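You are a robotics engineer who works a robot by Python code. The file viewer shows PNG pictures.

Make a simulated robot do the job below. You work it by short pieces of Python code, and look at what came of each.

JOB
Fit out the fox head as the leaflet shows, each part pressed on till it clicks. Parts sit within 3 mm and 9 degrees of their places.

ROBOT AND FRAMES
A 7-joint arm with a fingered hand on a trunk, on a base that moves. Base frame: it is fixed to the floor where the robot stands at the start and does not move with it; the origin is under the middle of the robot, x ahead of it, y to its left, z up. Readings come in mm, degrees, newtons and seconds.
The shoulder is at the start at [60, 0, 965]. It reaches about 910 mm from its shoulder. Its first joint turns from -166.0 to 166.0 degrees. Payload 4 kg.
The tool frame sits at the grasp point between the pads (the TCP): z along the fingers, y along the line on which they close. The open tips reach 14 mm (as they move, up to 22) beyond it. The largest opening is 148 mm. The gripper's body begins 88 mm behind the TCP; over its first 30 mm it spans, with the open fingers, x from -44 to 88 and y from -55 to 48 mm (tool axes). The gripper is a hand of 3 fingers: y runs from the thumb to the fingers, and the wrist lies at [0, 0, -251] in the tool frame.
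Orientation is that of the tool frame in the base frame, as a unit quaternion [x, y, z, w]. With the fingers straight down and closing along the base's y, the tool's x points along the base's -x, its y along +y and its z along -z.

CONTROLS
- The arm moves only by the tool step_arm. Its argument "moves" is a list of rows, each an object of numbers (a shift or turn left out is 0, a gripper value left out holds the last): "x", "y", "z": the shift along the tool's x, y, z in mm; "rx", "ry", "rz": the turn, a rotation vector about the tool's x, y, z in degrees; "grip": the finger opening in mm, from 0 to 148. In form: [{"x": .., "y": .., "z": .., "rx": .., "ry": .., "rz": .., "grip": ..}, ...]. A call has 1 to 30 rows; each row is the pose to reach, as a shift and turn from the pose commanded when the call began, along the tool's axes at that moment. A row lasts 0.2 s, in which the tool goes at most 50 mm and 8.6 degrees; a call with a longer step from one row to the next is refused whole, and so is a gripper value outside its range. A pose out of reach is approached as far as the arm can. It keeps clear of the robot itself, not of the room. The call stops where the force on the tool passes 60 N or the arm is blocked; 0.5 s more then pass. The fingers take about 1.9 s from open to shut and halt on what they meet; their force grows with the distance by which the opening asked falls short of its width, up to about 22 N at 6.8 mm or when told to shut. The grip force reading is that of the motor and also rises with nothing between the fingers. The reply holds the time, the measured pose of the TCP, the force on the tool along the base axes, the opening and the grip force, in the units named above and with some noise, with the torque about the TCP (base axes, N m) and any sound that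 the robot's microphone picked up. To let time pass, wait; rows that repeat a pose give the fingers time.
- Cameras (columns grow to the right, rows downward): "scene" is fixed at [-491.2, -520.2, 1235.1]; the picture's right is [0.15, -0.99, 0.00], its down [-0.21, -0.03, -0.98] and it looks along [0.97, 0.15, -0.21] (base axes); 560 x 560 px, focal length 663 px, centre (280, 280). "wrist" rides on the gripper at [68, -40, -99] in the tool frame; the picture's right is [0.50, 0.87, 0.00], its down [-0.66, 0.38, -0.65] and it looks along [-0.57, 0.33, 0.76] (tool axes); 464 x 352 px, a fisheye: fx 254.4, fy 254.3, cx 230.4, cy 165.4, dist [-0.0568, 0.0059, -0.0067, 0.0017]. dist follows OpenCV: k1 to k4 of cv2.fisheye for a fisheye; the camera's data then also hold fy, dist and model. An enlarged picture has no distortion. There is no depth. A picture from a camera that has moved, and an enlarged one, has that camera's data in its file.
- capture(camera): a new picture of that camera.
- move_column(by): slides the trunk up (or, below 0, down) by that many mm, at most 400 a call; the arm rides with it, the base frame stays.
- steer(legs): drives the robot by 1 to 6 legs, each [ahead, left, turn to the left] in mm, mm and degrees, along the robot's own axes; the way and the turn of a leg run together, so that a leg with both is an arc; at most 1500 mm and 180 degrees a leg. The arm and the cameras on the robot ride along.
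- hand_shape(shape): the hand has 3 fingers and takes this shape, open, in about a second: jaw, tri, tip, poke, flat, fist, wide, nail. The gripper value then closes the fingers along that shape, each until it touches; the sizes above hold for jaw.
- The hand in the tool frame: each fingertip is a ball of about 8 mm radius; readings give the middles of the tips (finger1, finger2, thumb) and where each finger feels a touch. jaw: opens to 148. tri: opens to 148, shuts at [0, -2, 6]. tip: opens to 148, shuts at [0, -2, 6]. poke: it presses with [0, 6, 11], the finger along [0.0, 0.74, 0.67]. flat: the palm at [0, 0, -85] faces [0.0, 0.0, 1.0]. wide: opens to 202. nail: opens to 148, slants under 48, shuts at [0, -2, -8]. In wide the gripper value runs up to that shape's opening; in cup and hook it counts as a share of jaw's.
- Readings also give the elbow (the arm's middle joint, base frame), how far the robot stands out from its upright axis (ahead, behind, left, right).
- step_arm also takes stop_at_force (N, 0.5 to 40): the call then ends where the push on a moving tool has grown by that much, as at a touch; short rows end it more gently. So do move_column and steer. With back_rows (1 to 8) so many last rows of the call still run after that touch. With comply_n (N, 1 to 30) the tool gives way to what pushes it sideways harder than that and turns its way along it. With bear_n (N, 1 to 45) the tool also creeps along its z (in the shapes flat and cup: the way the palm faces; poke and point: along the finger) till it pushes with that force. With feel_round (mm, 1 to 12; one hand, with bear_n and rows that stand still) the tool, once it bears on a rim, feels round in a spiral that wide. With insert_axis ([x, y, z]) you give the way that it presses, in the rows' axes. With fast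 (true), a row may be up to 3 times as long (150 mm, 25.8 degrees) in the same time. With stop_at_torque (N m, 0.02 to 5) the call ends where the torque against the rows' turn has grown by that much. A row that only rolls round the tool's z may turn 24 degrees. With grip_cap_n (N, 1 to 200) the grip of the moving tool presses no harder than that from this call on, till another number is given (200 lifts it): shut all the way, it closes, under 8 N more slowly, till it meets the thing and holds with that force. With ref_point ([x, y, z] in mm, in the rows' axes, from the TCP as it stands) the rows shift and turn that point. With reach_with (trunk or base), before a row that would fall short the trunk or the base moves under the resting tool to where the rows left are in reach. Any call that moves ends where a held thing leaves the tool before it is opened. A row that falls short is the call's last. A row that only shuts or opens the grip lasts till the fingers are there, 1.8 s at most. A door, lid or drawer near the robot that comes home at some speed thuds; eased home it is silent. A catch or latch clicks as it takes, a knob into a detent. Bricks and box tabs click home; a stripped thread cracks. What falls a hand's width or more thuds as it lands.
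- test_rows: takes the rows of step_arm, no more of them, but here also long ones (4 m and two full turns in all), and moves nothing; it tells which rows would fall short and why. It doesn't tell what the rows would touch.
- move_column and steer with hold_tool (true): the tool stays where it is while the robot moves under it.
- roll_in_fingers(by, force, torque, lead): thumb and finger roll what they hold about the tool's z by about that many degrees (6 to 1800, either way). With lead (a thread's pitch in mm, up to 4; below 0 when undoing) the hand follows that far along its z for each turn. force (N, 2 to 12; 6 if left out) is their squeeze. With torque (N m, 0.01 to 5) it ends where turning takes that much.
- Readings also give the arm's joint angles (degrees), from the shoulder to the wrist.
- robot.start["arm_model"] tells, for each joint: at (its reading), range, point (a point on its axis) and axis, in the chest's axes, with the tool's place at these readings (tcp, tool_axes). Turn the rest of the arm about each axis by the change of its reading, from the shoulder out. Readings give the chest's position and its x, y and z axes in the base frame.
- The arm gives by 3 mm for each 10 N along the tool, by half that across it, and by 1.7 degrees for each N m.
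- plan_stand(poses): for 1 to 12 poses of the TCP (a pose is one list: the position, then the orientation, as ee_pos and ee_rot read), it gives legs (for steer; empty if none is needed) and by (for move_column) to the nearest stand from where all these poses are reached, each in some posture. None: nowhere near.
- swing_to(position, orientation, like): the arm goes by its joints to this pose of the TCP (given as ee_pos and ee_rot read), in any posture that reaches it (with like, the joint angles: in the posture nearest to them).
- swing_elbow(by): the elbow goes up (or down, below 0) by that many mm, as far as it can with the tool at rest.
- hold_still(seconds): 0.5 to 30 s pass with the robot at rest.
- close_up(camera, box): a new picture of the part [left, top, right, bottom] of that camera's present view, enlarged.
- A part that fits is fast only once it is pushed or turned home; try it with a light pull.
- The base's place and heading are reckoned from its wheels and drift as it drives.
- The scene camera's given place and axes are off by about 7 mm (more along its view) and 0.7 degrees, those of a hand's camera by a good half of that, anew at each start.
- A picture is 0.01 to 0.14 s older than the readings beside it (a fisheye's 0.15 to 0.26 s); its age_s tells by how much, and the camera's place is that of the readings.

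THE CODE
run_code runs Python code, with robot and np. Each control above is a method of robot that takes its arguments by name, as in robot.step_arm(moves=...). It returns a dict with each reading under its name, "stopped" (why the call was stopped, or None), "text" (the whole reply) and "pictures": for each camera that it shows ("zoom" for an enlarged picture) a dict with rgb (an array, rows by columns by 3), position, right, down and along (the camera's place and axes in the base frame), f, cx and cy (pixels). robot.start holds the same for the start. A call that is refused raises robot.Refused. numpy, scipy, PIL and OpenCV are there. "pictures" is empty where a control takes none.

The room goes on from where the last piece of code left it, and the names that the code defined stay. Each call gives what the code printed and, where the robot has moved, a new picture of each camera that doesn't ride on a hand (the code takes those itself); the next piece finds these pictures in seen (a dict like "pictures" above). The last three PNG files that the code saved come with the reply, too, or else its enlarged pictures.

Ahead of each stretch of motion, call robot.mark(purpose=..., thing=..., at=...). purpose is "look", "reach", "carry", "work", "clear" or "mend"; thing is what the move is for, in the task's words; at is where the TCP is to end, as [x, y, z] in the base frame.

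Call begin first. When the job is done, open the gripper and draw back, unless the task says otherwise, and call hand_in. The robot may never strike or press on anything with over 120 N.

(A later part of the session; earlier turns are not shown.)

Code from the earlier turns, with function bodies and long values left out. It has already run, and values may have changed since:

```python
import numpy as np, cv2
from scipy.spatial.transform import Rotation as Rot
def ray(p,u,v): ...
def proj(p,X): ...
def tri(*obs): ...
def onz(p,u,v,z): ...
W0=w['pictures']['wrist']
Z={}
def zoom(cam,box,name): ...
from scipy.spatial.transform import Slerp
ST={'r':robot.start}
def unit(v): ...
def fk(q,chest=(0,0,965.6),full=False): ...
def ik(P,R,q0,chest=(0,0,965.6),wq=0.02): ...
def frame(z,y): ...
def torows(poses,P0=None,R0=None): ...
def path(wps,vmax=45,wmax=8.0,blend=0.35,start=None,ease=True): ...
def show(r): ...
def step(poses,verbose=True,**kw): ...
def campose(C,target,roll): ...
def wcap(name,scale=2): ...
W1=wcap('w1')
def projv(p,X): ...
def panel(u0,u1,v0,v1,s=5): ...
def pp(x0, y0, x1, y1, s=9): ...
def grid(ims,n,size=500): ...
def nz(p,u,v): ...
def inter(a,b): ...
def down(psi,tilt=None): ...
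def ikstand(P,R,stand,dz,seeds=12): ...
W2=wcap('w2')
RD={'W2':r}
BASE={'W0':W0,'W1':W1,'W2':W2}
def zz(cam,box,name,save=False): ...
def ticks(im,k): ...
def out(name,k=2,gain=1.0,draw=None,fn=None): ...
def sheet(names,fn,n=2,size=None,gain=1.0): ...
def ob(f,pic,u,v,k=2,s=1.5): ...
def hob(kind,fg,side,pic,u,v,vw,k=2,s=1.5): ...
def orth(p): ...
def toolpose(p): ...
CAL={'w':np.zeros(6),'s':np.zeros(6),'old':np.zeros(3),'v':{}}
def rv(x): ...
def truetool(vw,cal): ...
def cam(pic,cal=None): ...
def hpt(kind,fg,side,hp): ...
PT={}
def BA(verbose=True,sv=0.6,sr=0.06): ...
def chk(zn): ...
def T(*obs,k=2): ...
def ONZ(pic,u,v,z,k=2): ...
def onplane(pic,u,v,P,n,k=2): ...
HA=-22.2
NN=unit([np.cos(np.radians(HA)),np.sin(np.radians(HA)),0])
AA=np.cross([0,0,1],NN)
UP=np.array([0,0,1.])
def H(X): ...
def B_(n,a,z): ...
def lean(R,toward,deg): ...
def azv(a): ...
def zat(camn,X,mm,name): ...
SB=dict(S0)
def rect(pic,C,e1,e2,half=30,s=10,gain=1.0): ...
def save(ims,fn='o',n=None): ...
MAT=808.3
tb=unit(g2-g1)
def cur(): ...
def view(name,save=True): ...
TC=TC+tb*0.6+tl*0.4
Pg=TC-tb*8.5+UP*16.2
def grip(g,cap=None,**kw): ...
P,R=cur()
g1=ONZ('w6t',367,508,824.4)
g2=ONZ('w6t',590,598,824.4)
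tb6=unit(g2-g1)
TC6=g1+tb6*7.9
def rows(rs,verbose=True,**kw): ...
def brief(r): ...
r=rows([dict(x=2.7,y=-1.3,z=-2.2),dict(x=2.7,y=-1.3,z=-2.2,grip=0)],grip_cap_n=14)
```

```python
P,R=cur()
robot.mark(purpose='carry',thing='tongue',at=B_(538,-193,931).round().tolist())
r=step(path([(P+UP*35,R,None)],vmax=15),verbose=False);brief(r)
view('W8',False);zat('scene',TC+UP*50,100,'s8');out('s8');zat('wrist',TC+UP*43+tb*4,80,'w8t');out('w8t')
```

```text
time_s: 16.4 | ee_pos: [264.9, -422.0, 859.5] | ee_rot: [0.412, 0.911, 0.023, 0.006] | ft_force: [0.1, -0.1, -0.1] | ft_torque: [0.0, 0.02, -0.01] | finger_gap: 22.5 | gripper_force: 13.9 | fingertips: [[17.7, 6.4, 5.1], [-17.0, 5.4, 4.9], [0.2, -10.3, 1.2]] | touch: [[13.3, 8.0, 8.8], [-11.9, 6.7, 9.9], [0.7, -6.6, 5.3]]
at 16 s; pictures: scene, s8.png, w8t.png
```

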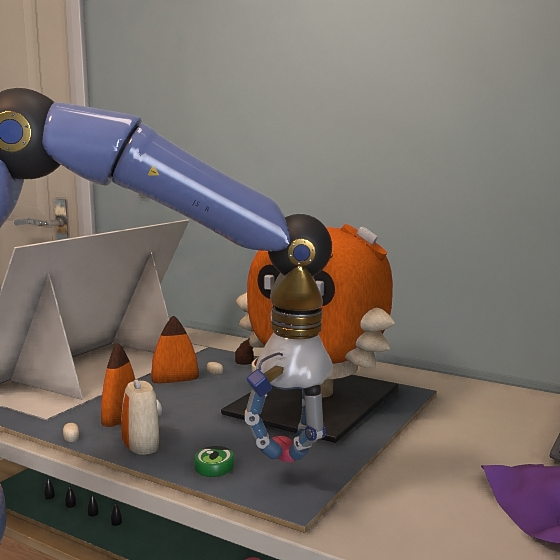

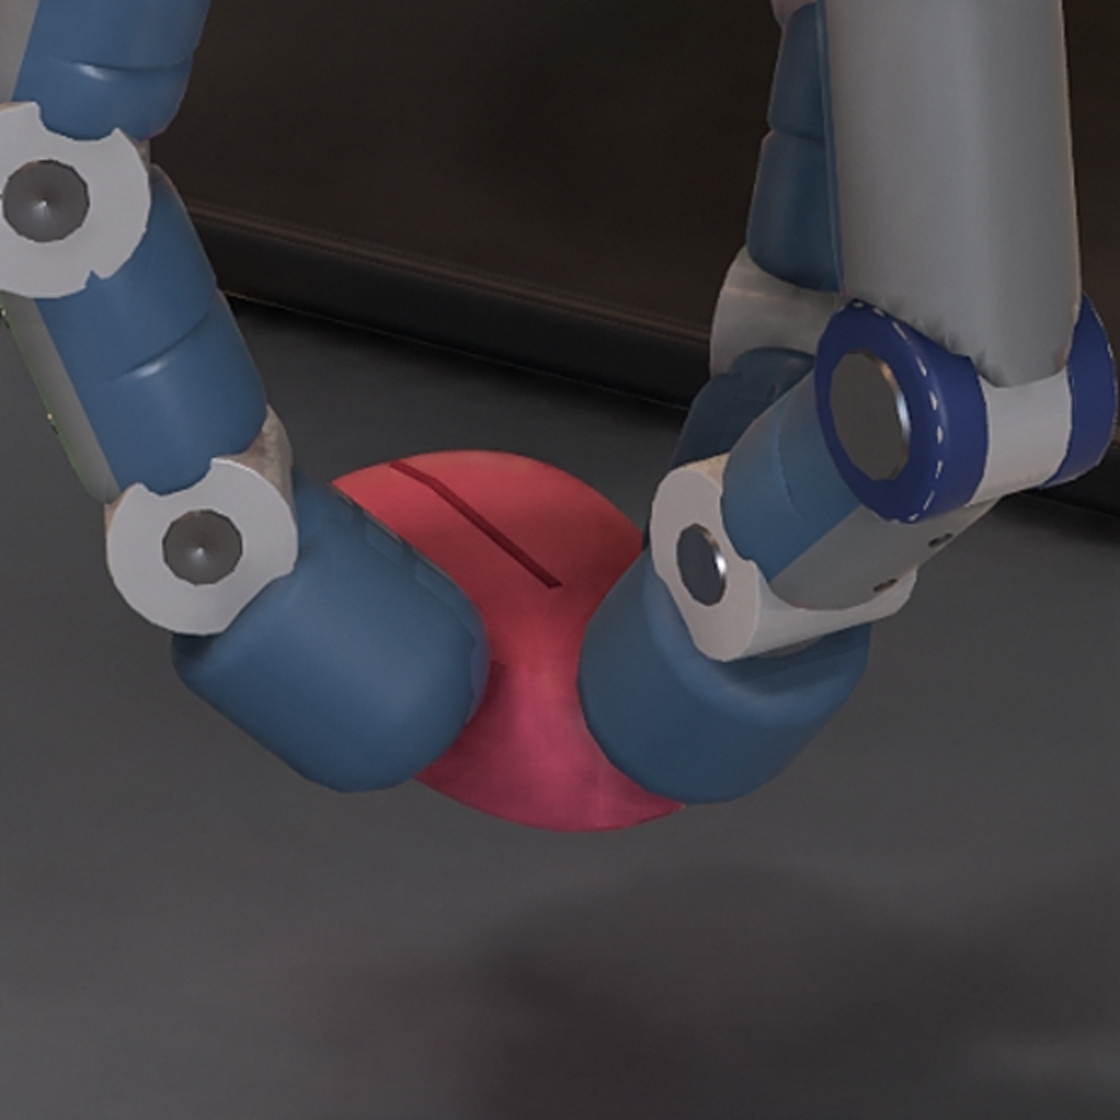

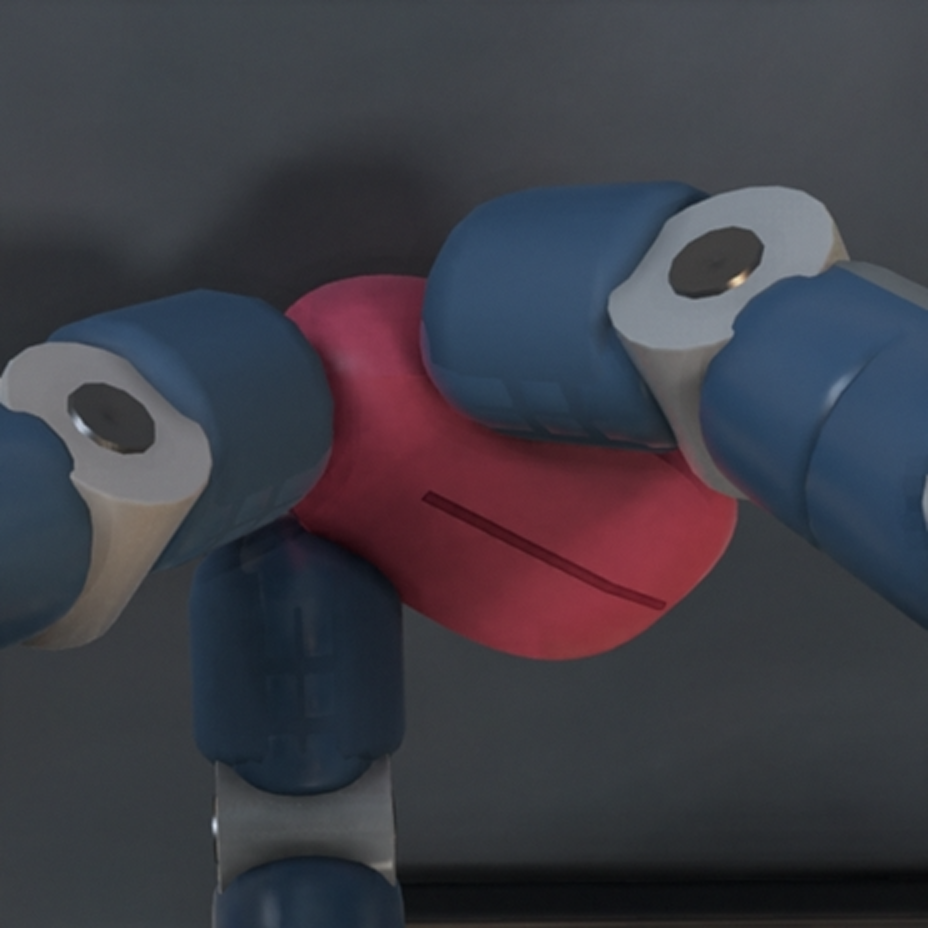

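```python
for v in ['W6','W7','W8']:CAL['v'][v]=CAL['v']['W5'].copy()
def intool(X,vw):
    P,Rt=truetool(vw,CAL);return Rt.T@(X-P)
for vw,wp,sp,pts in [('W7','w7t','s7',[((455,523),(562,616)),((691,623),(422,518)),((751,282),(258,598))]),('W8','w8t','s8',[((426,496),(556,584)),((663,606),(394,465)),((716,262),(202,547))])]:
    Xs=[]
    for a,b in pts:
        X,e=T((wp,*a),(sp,*b));print(vw,X,e,intool(X,vw));Xs.append(X)
    d=Xs[1]-Xs[0];print(np.linalg.norm(d),np.degrees(np.arctan2(d[1],d[0])),np.degrees(np.arcsin(d[2]/np.linalg.norm(d))))
d=PT['tgB']-PT['tgF'];print(np.linalg.norm(d),np.degrees(np.arcsin(d[2]/np.linalg.norm(d))))
```

```text
W7 [ 271.5 -415.3  822.5] [0.5, 0.5] [-0.2  9.6  5. ]
W7 [ 296.  -397.2  819.4] [0.6, 0.6] [-2.7 39.8  9.7]
W7 [ 246.6 -387.8  835.1] [0.3, 0.3] [36.9  9.6 -7.8]
30.65401117719906 36.44330578728031 -5.67480508850571
W8 [ 272.  -414.4  856.1] [0.4, 0.4] [-0.1  9.6  5.1]
W8 [ 296.3 -396.7  854.5] [0.4, 0.4] [-2.7 39.4  8.3]
W8 [ 247.2 -387.6  869.3] [0.2, 0.2] [36.4  9.2 -8.2]
30.106631490510978 36.21825109189961 -2.992174604195098
27.937054768134796 -2.894736523523541
at 16 s; pictures: none, as the robot has not moved
```

```python
for vw,wp,a,b,c,dz in [('W5','w5t',(391,482),(667,606),(612,590),0),('W6','w6t',(367,508),(651,614),(590,598),0),('W7','w7t',(455,523),(691,623),(635,607),0),('W8','w8t',(426,496),(663,606),(612,589),34)]:
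    A_=ONZ(wp,*a,824.4+dz);B2=ONZ(wp,*b,822.9+dz);C2=ONZ(wp,*c,824.4+dz);d=C2-A_
    print(vw,A_,np.linalg.norm(B2-A_).round(1),np.linalg.norm(d).round(1),np.degrees(np.arctan2(d[1],d[0])).round(1),intool(A_,vw),truetool(vw,CAL)[0])
for sp,a,b,c,dz in [('s5t',(574,755),(457,680),(484,689),0),('s6',(608,631),(457,534),(486,544),0),('s7',(562,616),(422,518),(452,531),0),('s8',(556,584),(394,465),(428,479),34)]:
    A_=ONZ(sp,*a,824.4+dz);B2=ONZ(sp,*b,822.9+dz);C2=ONZ(sp,*c,824.4+dz);d=C2-A_
    print(sp,A_,np.linalg.norm(B2-A_).round(1),np.linalg.norm(d).round(1),np.degrees(np.arctan2(d[1],d[0])).round(1))
```

```text
W5 [ 264.7 -420.1  824.4] 27.9 21.9 40.9 [-1.  -0.1 46.2] [ 262.1 -420.5  870.5]
W6 [ 265.5 -421.   824.4] 27.6 20.9 41.5 [2.9 0.7 0. ] [ 266.9 -423.6  824.4]
W7 [ 270.1 -415.5  824.4] 28.6 21.1 37.9 [0.5 8.5 3. ] [ 264.  -421.6  826.9]
W8 [ 270.2 -414.5  858.4] 29.4 22.2 36.4 [1.  8.3 2.7] [ 264.5 -420.8  860.7]
s5t [ 265.  -420.5  824.4] 27.8 21.3 41.4
s6 [ 264.9 -420.5  824.4] 28.1 22.2 42.2
s7 [ 267.3 -415.4  824.4] 28.0 21.4 40.2
s8 [ 266.9 -414.8  858.4] 29.9 23.2 36.7
at 16 s; pictures: none, as the robot has not moved
```

```python
for k in ['snoutpeg','eyeL','eyeR','tonguepeg','toothL','toothR','browR']:print(k,H(PT[k]))
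off=np.array([0.2,16.8,19.5])
Rp=lean(down(HA+2.3-90),-NN,2.5)
seat=PT['tonguepeg']-NN*0.4;seat[2]=913.2
Ph=seat+UP*11.5-Rp.apply(off)
P,R=cur()
Rm=Slerp([0,1],Rot.concatenate([R,Rp]))(0.65)
ps=path([(Ph-NN*95+UP*18-AA*15,Rm,None),(Ph-NN*28+UP*8,Rp,None),(Ph,Rp,None)],vmax=28,wmax=7)
print(len(ps),Ph,robot.test_rows(moves=torows(ps))['text'])
r=step(ps,verbose=False);brief(r)
view('W9');zat('scene',seat+UP*20,110,'s9');out('s9');zat('wrist',seat-NN*12+UP*10,100,'w9t');out('w9t',gain=1.5)
```

```text
snoutpeg [ 564.6 -192.2  965.5]
eyeL [ 574.5 -234.2 1018.8]
eyeR [ 574.6 -150.2 1018.8]
tonguepeg [ 553.6 -192.1  919.7]
toothL [ 518.8 -210.8  919.6]
toothR [ 518.4 -172.9  919.7]
browR [ 583.4 -150.2 1076.2]
11 [ 423.  -381.   943.4] every row is in reach
fingertips at the last pose, as now bent (base frame): [[436.0, -369.0, 937.0], [423.0, -401.0, 937.0], [414.0, -380.0, 939.0]]
time_s: 19.8 | ee_pos: [422.7, -383.2, 940.2] | ee_rot: [0.82, 0.573, 0.009, 0.015] | ft_force: [-0.1, 0.2, -0.6] | ft_torque: [0.0, 0.0, -0.01] | finger_gap: 22.5 | gripper_force: 14.2 | fingertips: [[17.7, 6.4, 5.1], [-17.0, 5.4, 4.9], [-0.3, -9.1, 2.5]] | touch: [[14.6, 8.4, 10.1], [-12.0, 8.2, 11.0], [0.1, -4.4, 6.2]]
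at 20 s; pictures: scene, W9.png, s9.png, w9t.png
```

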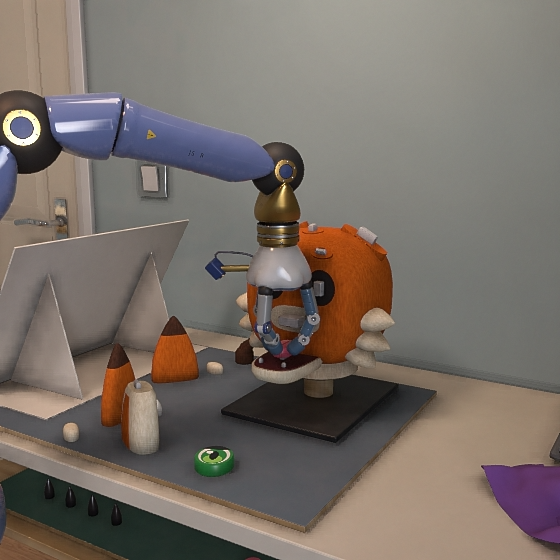

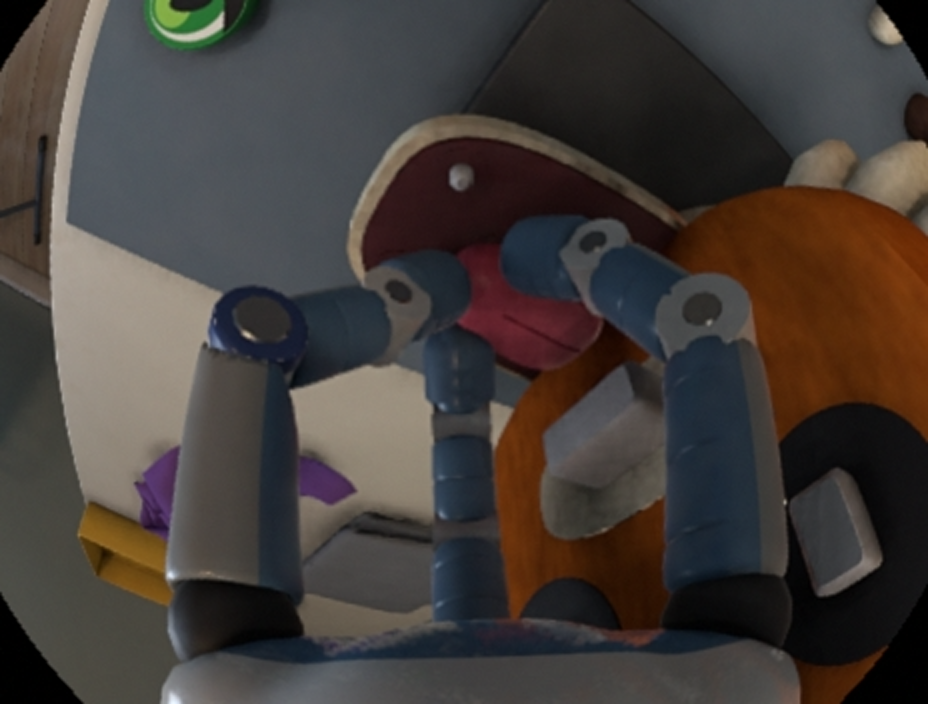

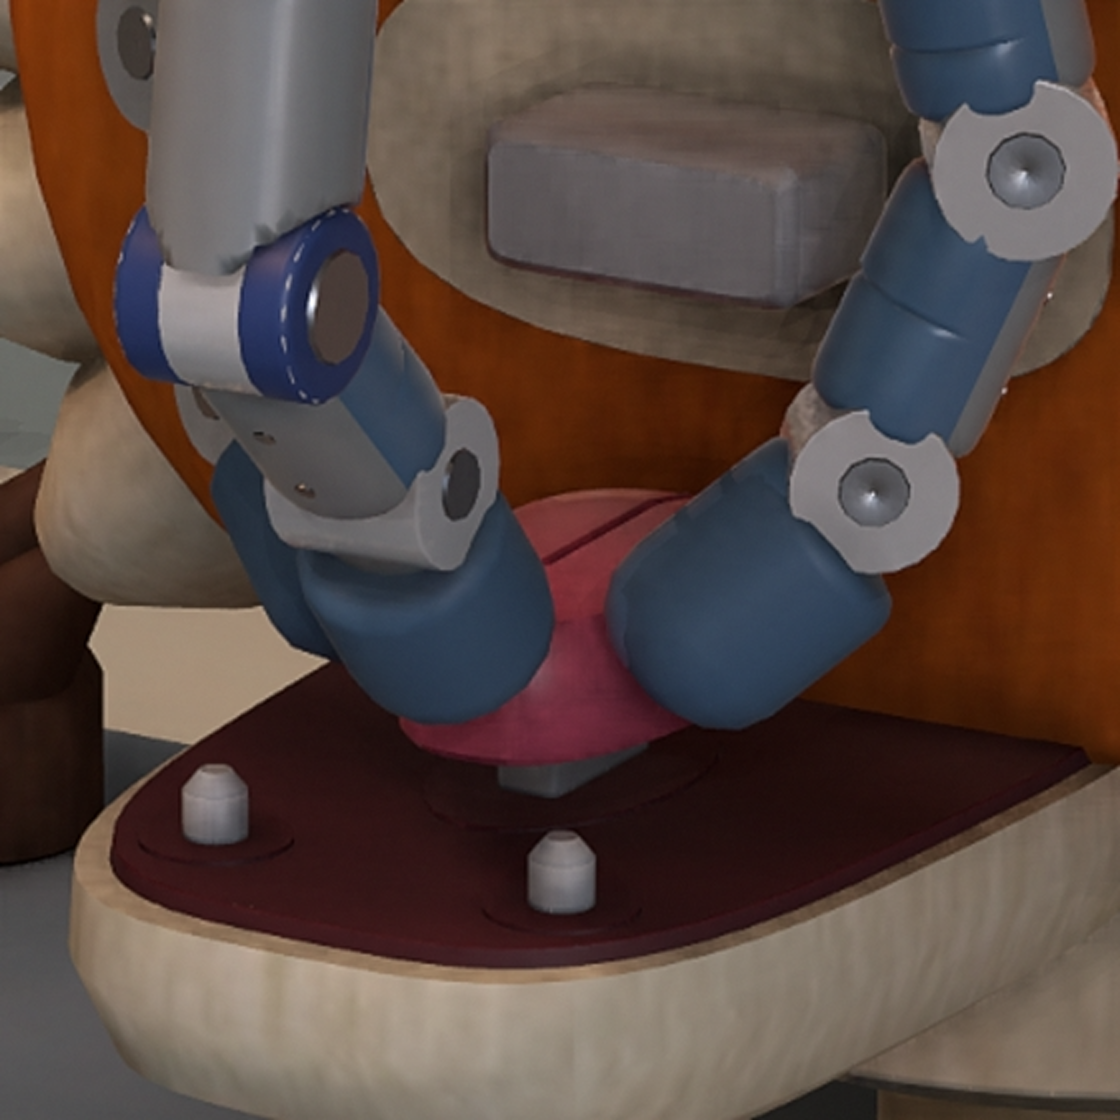

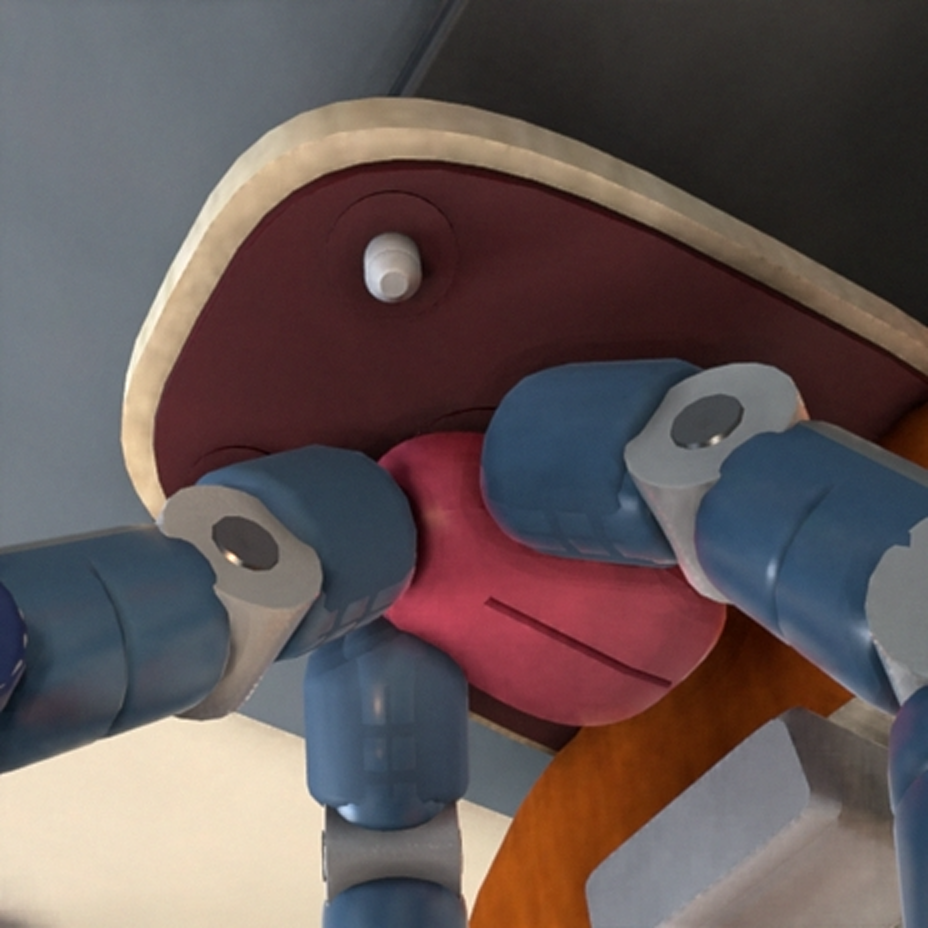

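```python
zat('wrist',PT['eyeR'],55,'w9e');zat('wrist',PT['snoutpeg'],55,'w9s');zat('wrist',PT['gspot'],60,'w9g')
sheet(['w9e','w9s','w9g'],'sh',3,gain=1.5)
for k,p_ in [('eyeR','w9e'),('snoutpeg','w9s'),('gspot','w9g'),('toothR','w9t')]:print(k,proj(cam(p_),PT[k]))
```

```text
eyeR [197.9  97.8]
snoutpeg [206.9 209.9]
gspot [209.5  14.4]
toothR [184.4 134.6]
at 20 s; pictures: sh.png
```

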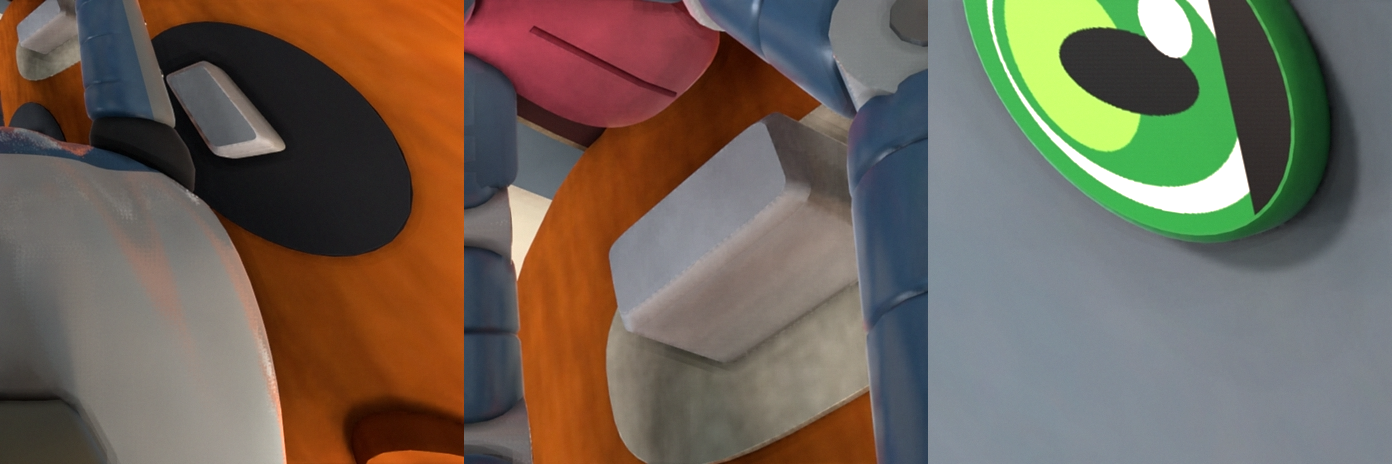

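```python
ob('eyeR','w9e',210,106.3,1,2);ob('snoutpeg','w9s',226.6,219.4,1,3);ob('glid2','w9g',328,214,1,3);ob('toothR','w9t',392,284)
BA(True,1.2,0.3)
for a,b in [((632,671),(655,499)),((670,683),(690,496))]:
    X,e=T(('w9t',*a),('s9',*b));print(H(X),e,intool(X,'W9'))
P,Rt=truetool('W9',CAL);print(H(P))
for tz in [3,4,5]:
    A_=onplane('w9t',488,601,P+Rt@[0,0,tz],Rt[:,2]);C2=onplane('w9t',632,671,P+Rt@[0,0,tz-.5],Rt[:,2]);print(tz,H(A_),H(C2),intool(A_,'W9'))
print(H(ONZ('s9',545,564,937)),H(ONZ('s9',655,499,938)))
save([rect('s9',B_(553.5,-192.2,z),-AA,NN,35,8) for z in (920,922)]+[rect('w9t',B_(553.5,-192.2,z),-AA,NN,35,8,1.5) for z in (921,935)],n=2)
```

```text
matc seye [-2.6  0.3]
cost 28.21055888003324 228
w [2.27, -3.79, -2.23, -0.35, -0.24, 0.52] [0.46, 0.48, 0.91, 0.19, 0.15, 0.18]
s [-0.9, 3.82, -4.13, -0.13, -0.38, -0.48] old [-0.7 -3.7 -0.4] hp [ 78.3 -15.6   7.8  66.7 -47.5   8.7   1.9   0.    0.6]
W0 [0.15, 0.13, 0.1, 0.05, -0.09, 0.03]
W1 [-0.17, -0.21, -0.04, -0.07, 0.07, -0.08]
W2 [-0.82, 1.17, -0.33, 0.0, 0.22, -0.18]
W3 [0.41, -0.42, 0.41, 0.46, -0.04, -0.85]
W4 [0.65, 0.0, 0.33, 0.15, -0.08, 0.14]
W5 [1.01, -1.02, 0.38, -0.27, -0.83, -0.02]
W9 [-1.97, 0.37, -0.97, 0.05, 0.31, -0.02]
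5f1d [ 244.8 -371.5  880.5] [1.5 1.  1.4]
5f1m [ 240.4 -364.8  914.5] [1.8 1.1 1.4]
5td [ 219.5 -448.1  883.2] [1.4 1.1 1.4]
5tm [ 207.1 -458.   912.7] [1.4 1.2 1.3]
browR [ 484.3 -359.4 1076.4] [1.5 0.9 1.2]
bspot [762.5  84.3 838.2] [ 8.   3.1 19.3]
eyeL [ 444.4 -434.  1019.1] [1.5 0.9 1.3]
eyeR [ 476.1 -356.2 1019.2] [1.4 0.8 1.2]
glid1 [ 307.3 -295.8  825.7] [1.3 1.  1.4]
glid2 [ 309.1 -334.1  825.4] [1.4 1.  1.4]
gspot [ 299.  -307.9  825.7] [1.3 1.  1.4]
leafc [ 778.8 -177.3  819.2] [4.  2.  4.5]
matc [ 172.8 -447.7  808.7] [1.6 1.4 1.5]
nosepeg [ 346.2 -192.5  900.1] [1.2 1.  1.3]
plateR [ 453.  -285.9  818. ] [1.5 1.5 3.2]
snoutpeg [ 451.  -391.4  965.7] [1.3 0.9 1.2]
tgB [ 286.6 -402.3  823.2] [1.5 1.  1.5]
tgF [ 265.7 -420.8  824.6] [1.4 1.1 1.5]
tonguepeg [ 440.8 -387.2  920.1] [1.4 0.9 1.3]
tooth1 [ 441.9 -188.1  831.3] [1.5 1.4 3.4]
toothL [ 401.5 -391.3  920. ] [1.3 0.9 1.2]
toothR [ 415.3 -356.3  920.2] [1.2 0.8 1.2]
[ 566.1 -194.   937.8] [0.1, 0.1] [-0.2 30.9  3.5]
[ 572.7 -194.2  936.4] [0.2, 0.2] [-0.6 37.4  5.1]
[ 535.1 -194.9  940.4]
3 [ 544.3 -193.6  937.6] [ 565.1 -193.3  938.7] [1.  9.1 3. ]
4 [ 544.8 -194.3  936.6] [ 565.9 -193.9  937.8] [0.4 9.6 4. ]
5 [ 545.4 -194.9  935.7] [ 566.7 -194.6  936.8] [-0.3 10.1  5. ]
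[ 544.9 -194.1  937. ] [ 565.8 -194.3  938. ]
at 20 s; pictures: o.png
```

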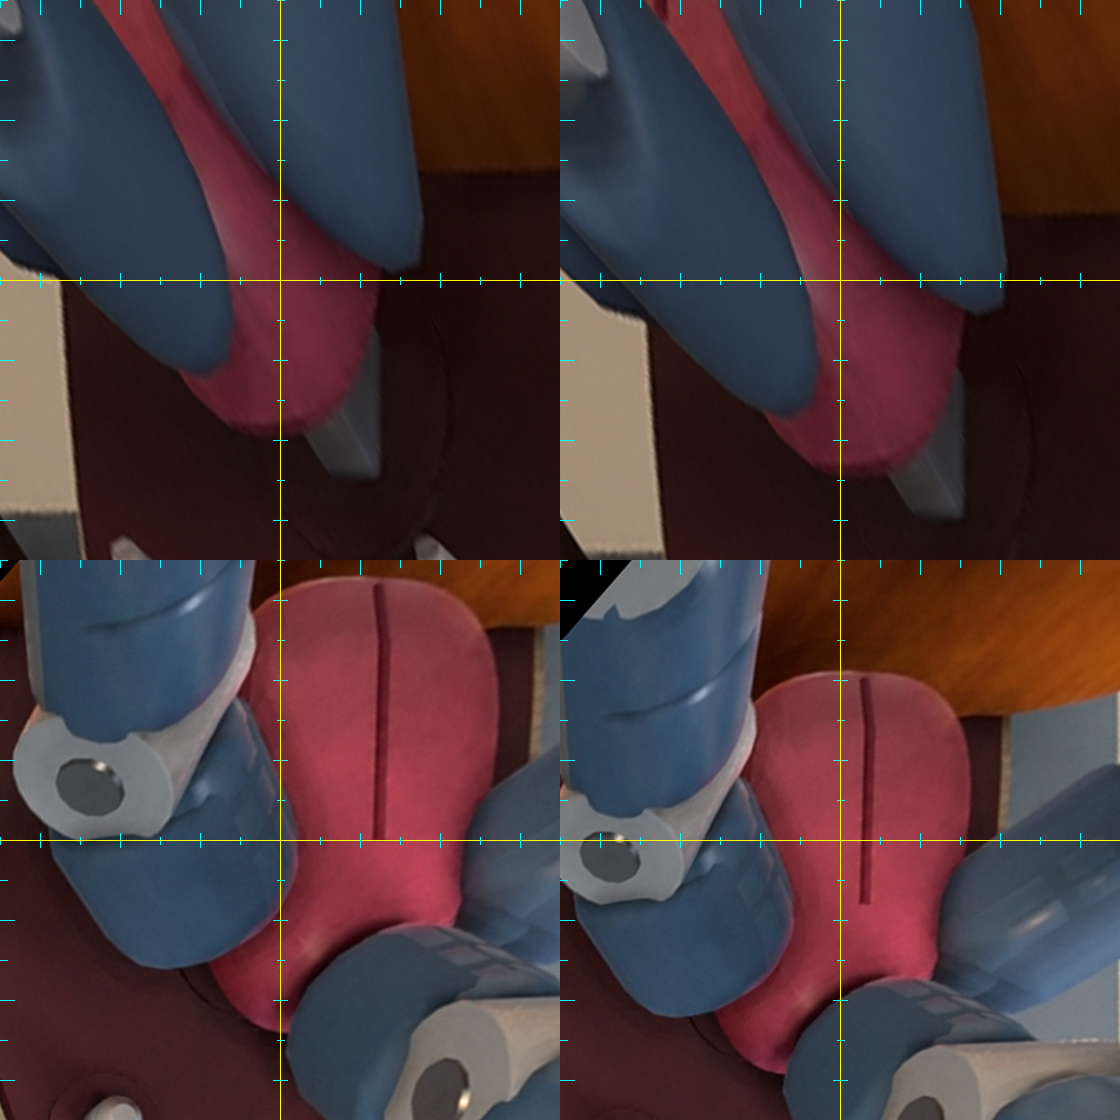

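```python
P,R=cur()
robot.mark(purpose='work',thing='tongue',at=(P+AA*2+NN*.7-UP*8).round().tolist())
r=step([(P+AA*2+NN*.7,R,None)],verbose=False)
ax=R.inv().apply(-UP)
r=rows([{}]*8,bear_n=14,feel_round=3,insert_axis=[round(float(x),4) for x in ax])
view('W10',False);zat('scene',seat+UP*20,110,'s10');out('s10');zat('wrist',seat-NN*12+UP*10,100,'w10t');out('w10t',gain=1.5)
```

```text
time_s: 28.2 | ee_pos: [425.2, -382.9, 931.9] | ee_rot: [0.82, 0.573, 0.004, 0.012] | ft_force: [-1.8, 2.3, 0.9] | mean force: [0.17, 0.23, 4.62] | ft_torque: [0.04, 0.05, 0.04] | finger_gap: 22.6 | gripper_force: 14.2 | fingertips: [[17.5, 4.9, 3.6], [-14.8, 1.5, 2.2], [0.5, -7.0, -0.9]] | touch: [[12.7, 7.3, 10.7], [-10.7, 2.0, 11.1], [1.0, -3.7, 5.9]] | the tool went since the first touch: [0.4, 1.1, -0.4] | heard: snap | stopped in row 8: it sank and bears again, or is held from two sides; the commanded pose is now the measured one
at 28 s; pictures: scene, s10.png, w10t.png
```

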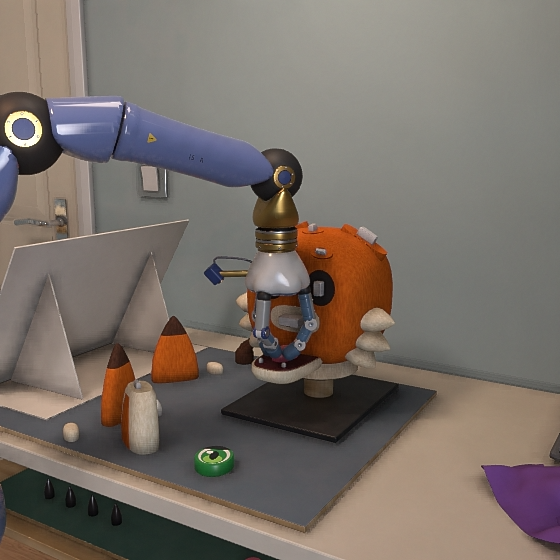

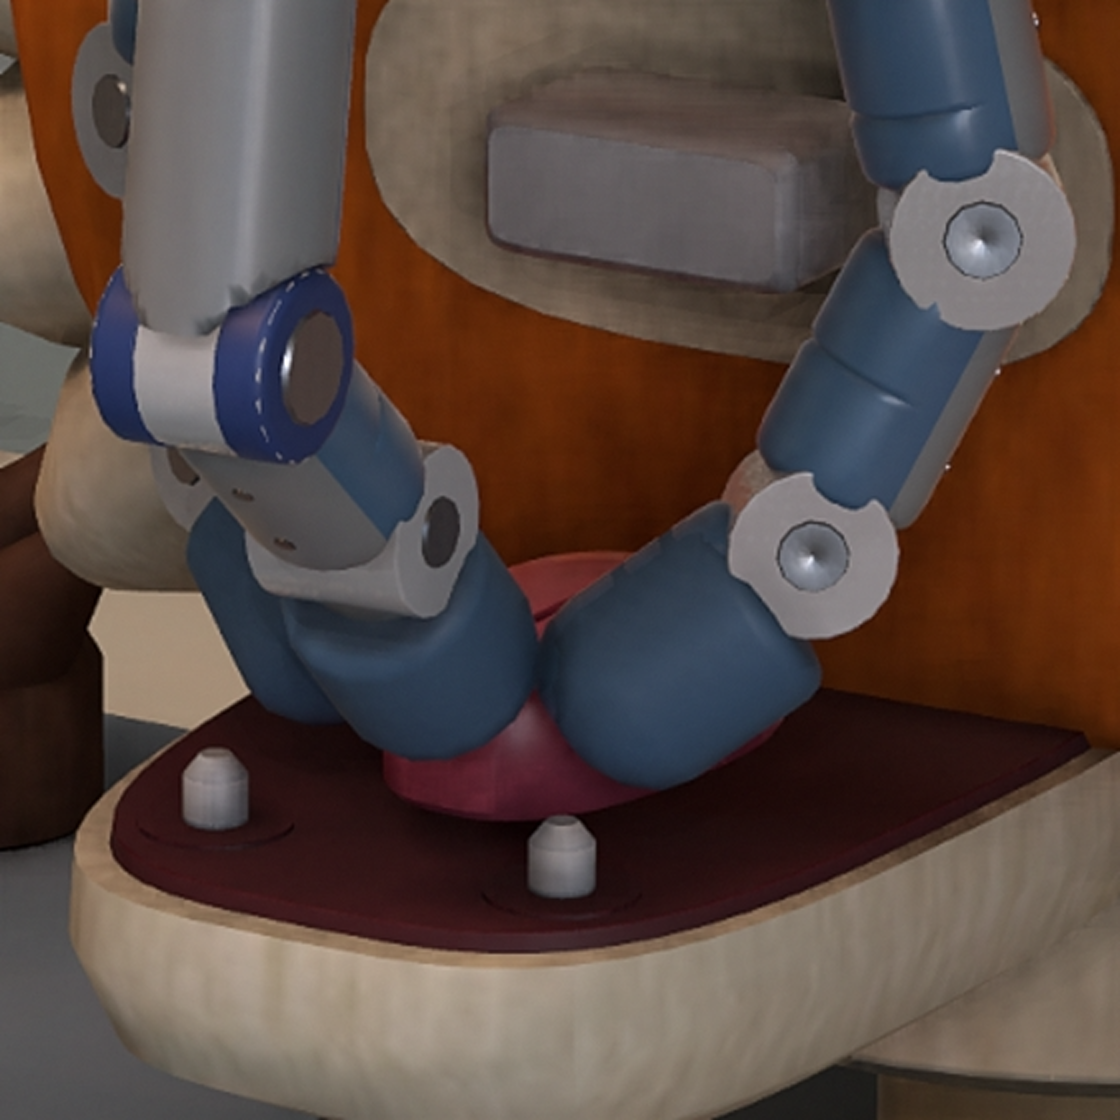

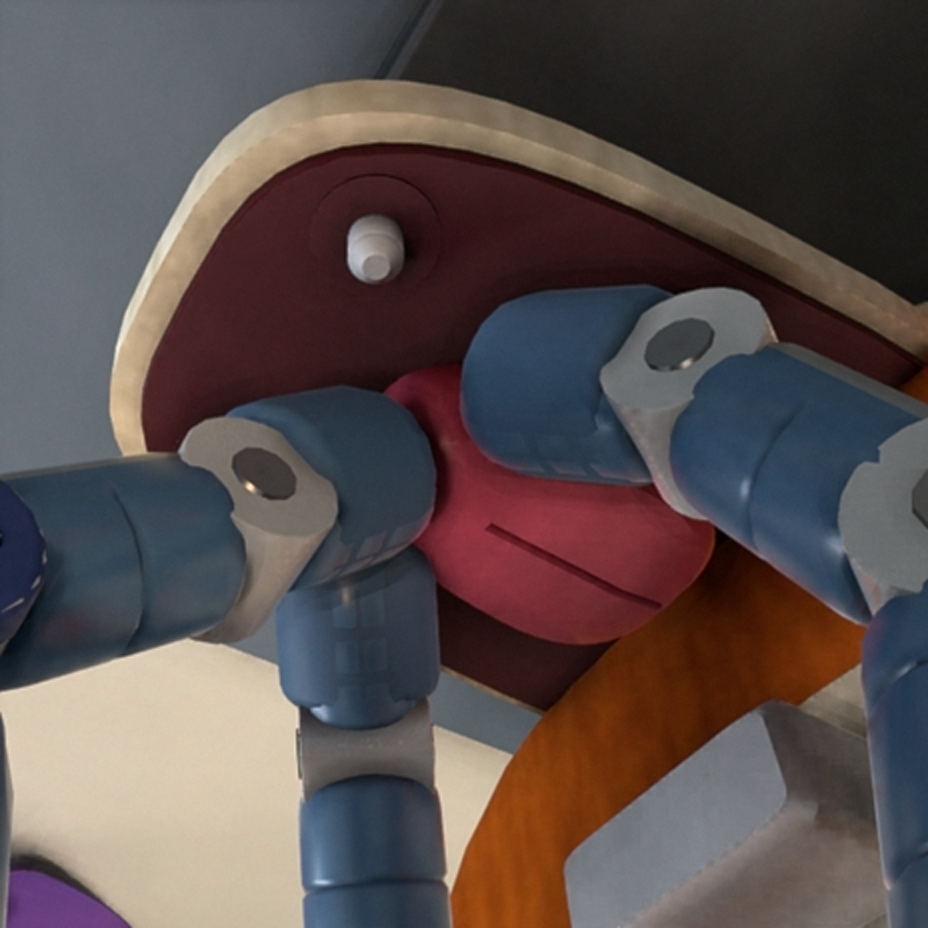

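```python
r=rows([dict(z=-1.5),dict(z=-3),dict(z=-3),dict(z=-3)])
zat('scene',seat+UP*20,110,'s11');out('s11',1)
ex_,ey_=np.array([1.,0,0]),np.array([0,1.,0])
C0=np.array([440,-150,MAT])
def hrect(pic,C,half,s,gain=1.2):return rect(pic,C,-AA,NN,half,s,gain)
print(H(C0))
save([hrect('W3',C0,130,2.5),hrect('W4',C0,130,2.5),hrect('w3teeth',C0,130,2.5),hrect('a',C0,130,2.5)],n=2)
print('tooth2',ONZ('w3teeth',350,166,820,1),ONZ('w3teeth',351,176,831,1),'tooth1',ONZ('w3teeth',114,190,820,1))
```

```text
time_s: 29.0 | ee_pos: [423.2, -381.6, 932.9] | ee_rot: [0.82, 0.573, 0.005, 0.012] | ft_force: [-1.0, 1.3, -3.5] | mean force: [-1.15, 2.36, -3.1] | ft_torque: [0.01, 0.05, 0.0] | finger_gap: 22.0 | gripper_force: 14.5 | fingertips: [[18.1, 3.0, 4.6], [-15.2, -1.0, 1.8], [0.5, -7.0, -0.9]] | touch: [[13.1, 6.3, 12.2], [-9.8, 0.5, 10.9], [1.1, -2.6, 5.7]]
[464.1  27.4 808.3]
tooth2 [493.1 -89.7 820. ] [494.5 -91.2 831. ] tooth1 [ 440.7 -186.4  820. ]
at 29 s; pictures: scene, s11.png, o.png
```

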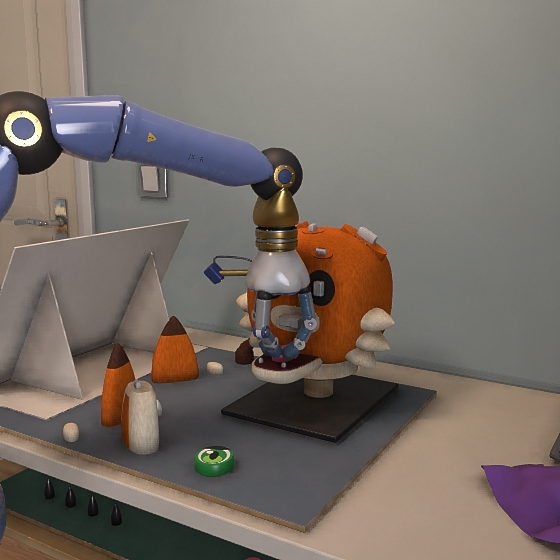

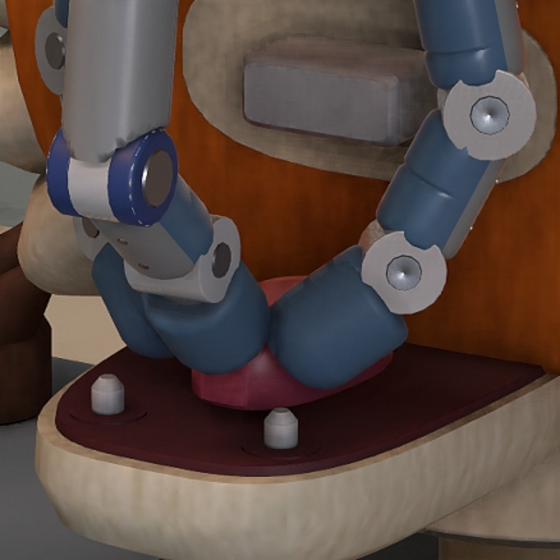

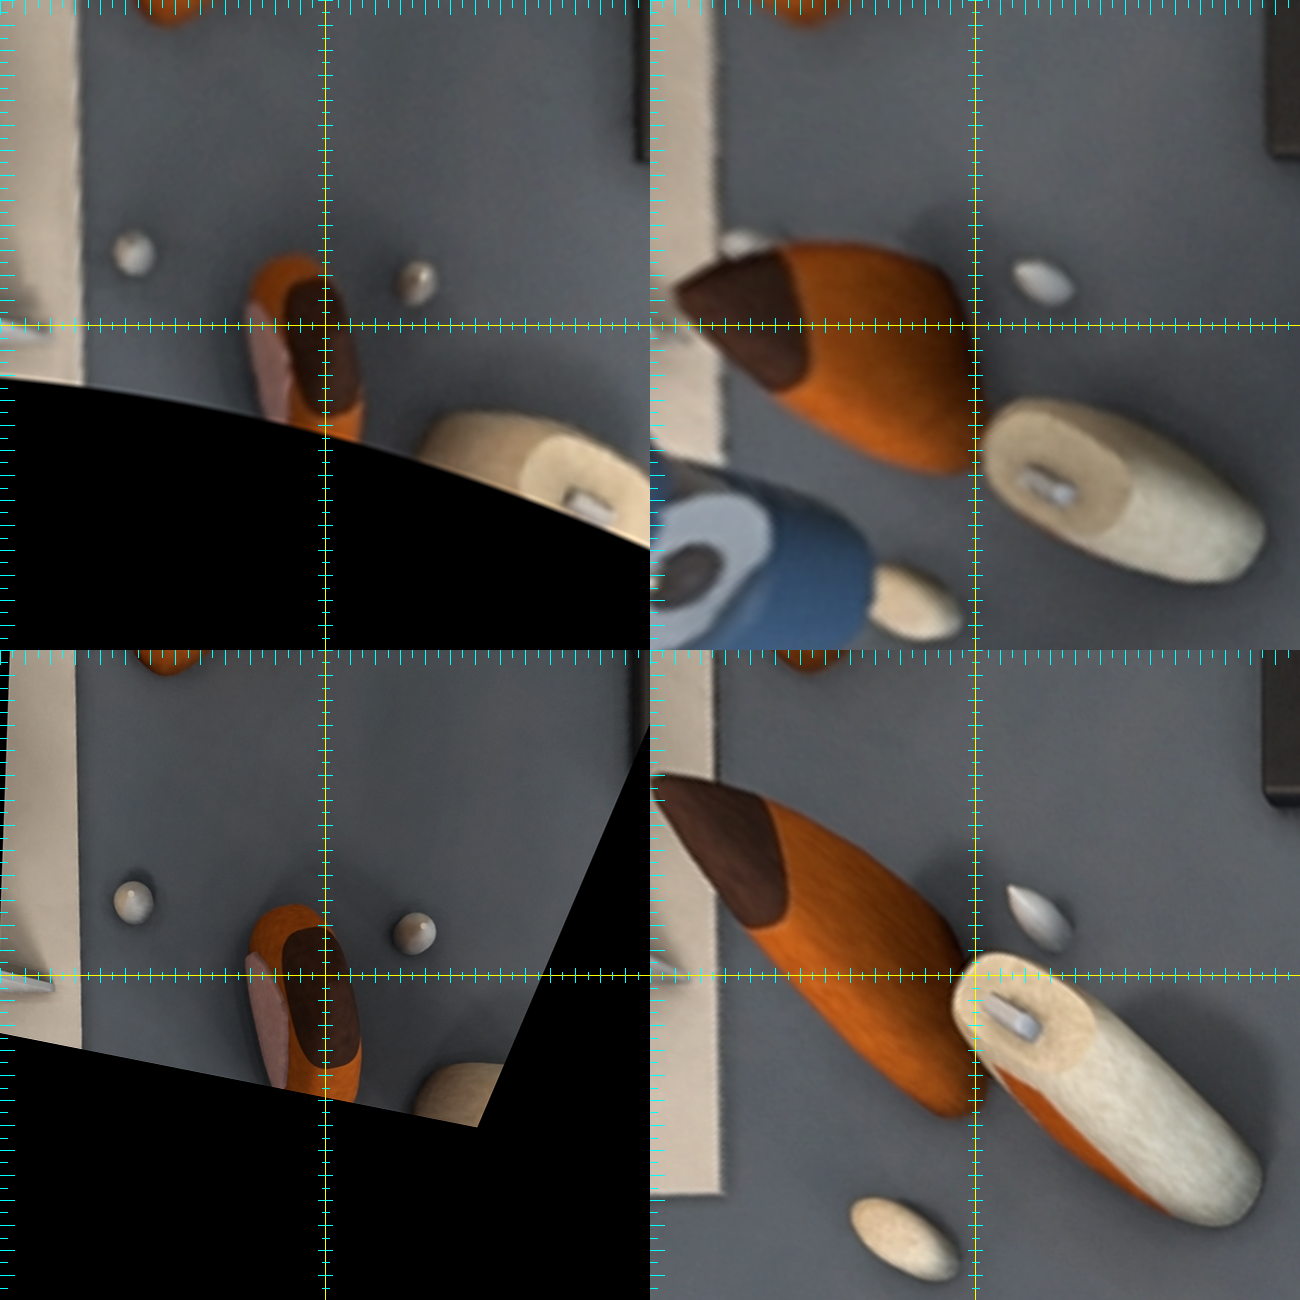

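```python
zz('scene',[88,335,178,460],'sEar1');zz('scene',[135,305,225,395],'sEar2')
print('leaflet top',H(ONZ('W2',68,386,1077)) if 0 else '')
Z['W2']=W2;Z['W1']=W1;Z['W0']=W0;Z['S']=SB
print('leaf near',H(T(('W2',68,386),('W4',922,406),('c',37,121,1))[0]),T(('W2',68,386),('W4',922,406),('c',37,121,1))[1])
print('leaf far',H(T(('W2',729,406),('W3',665,516),('c',481,51,1))[0]))
print('strut foot',H(T(('w3teeth',414,65,1),('c',210,506,1))[0]),'top',H(T(('W0',2*262,2*265),('c',125,189,1))[0]))
print('ear1 tip',H(T(('f',171,54,1),('a',303,428,1),('W4',706,271))[0]))
print('ear2 tip',H(T(('c',443,294,1),('w4ear',780-464,401,1))[0]))
e1=unit(NN*87+AA*16);n1=np.cross(UP,e1)
E1=B_(448.5,32,MAT+60)
save([rect('w4snout',E1,e1,UP,70,4),rect('W4',E1,e1,UP,70,4),rect('sEar1',E1,e1,UP,70,4),rect('a',E1,e1,UP,70,4)],n=2)
t1=B_(480.5,-8.5,MAT+12)
def facing(pic,X):
    d=np.array(X)-cam(pic)['position'];d[2]=0;d=unit(d);return np.cross(d,UP)
save([rect('w5tooth',t1,facing('w5tooth',t1),UP,20,12,1.3),rect('sEar1',t1,facing('sEar1',t1),UP,20,12),rect('w4snout',t1,facing('w4snout',t1),UP,20,12)],'o2')
```

```text
leaflet top 
leaf near [ 374.8  166.6 1074.1] [2.3, 2.6, 0.4]
leaf far [ 797.   172.7 1073. ]
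strut foot [459.1 136.  813.3] top [ 450.8  184.  1018.1]
ear1 tip [445.6  39.  927.8]
ear2 tip [618.6  72.4 927.8]
at 29 s; pictures: o.png, o2.png
```

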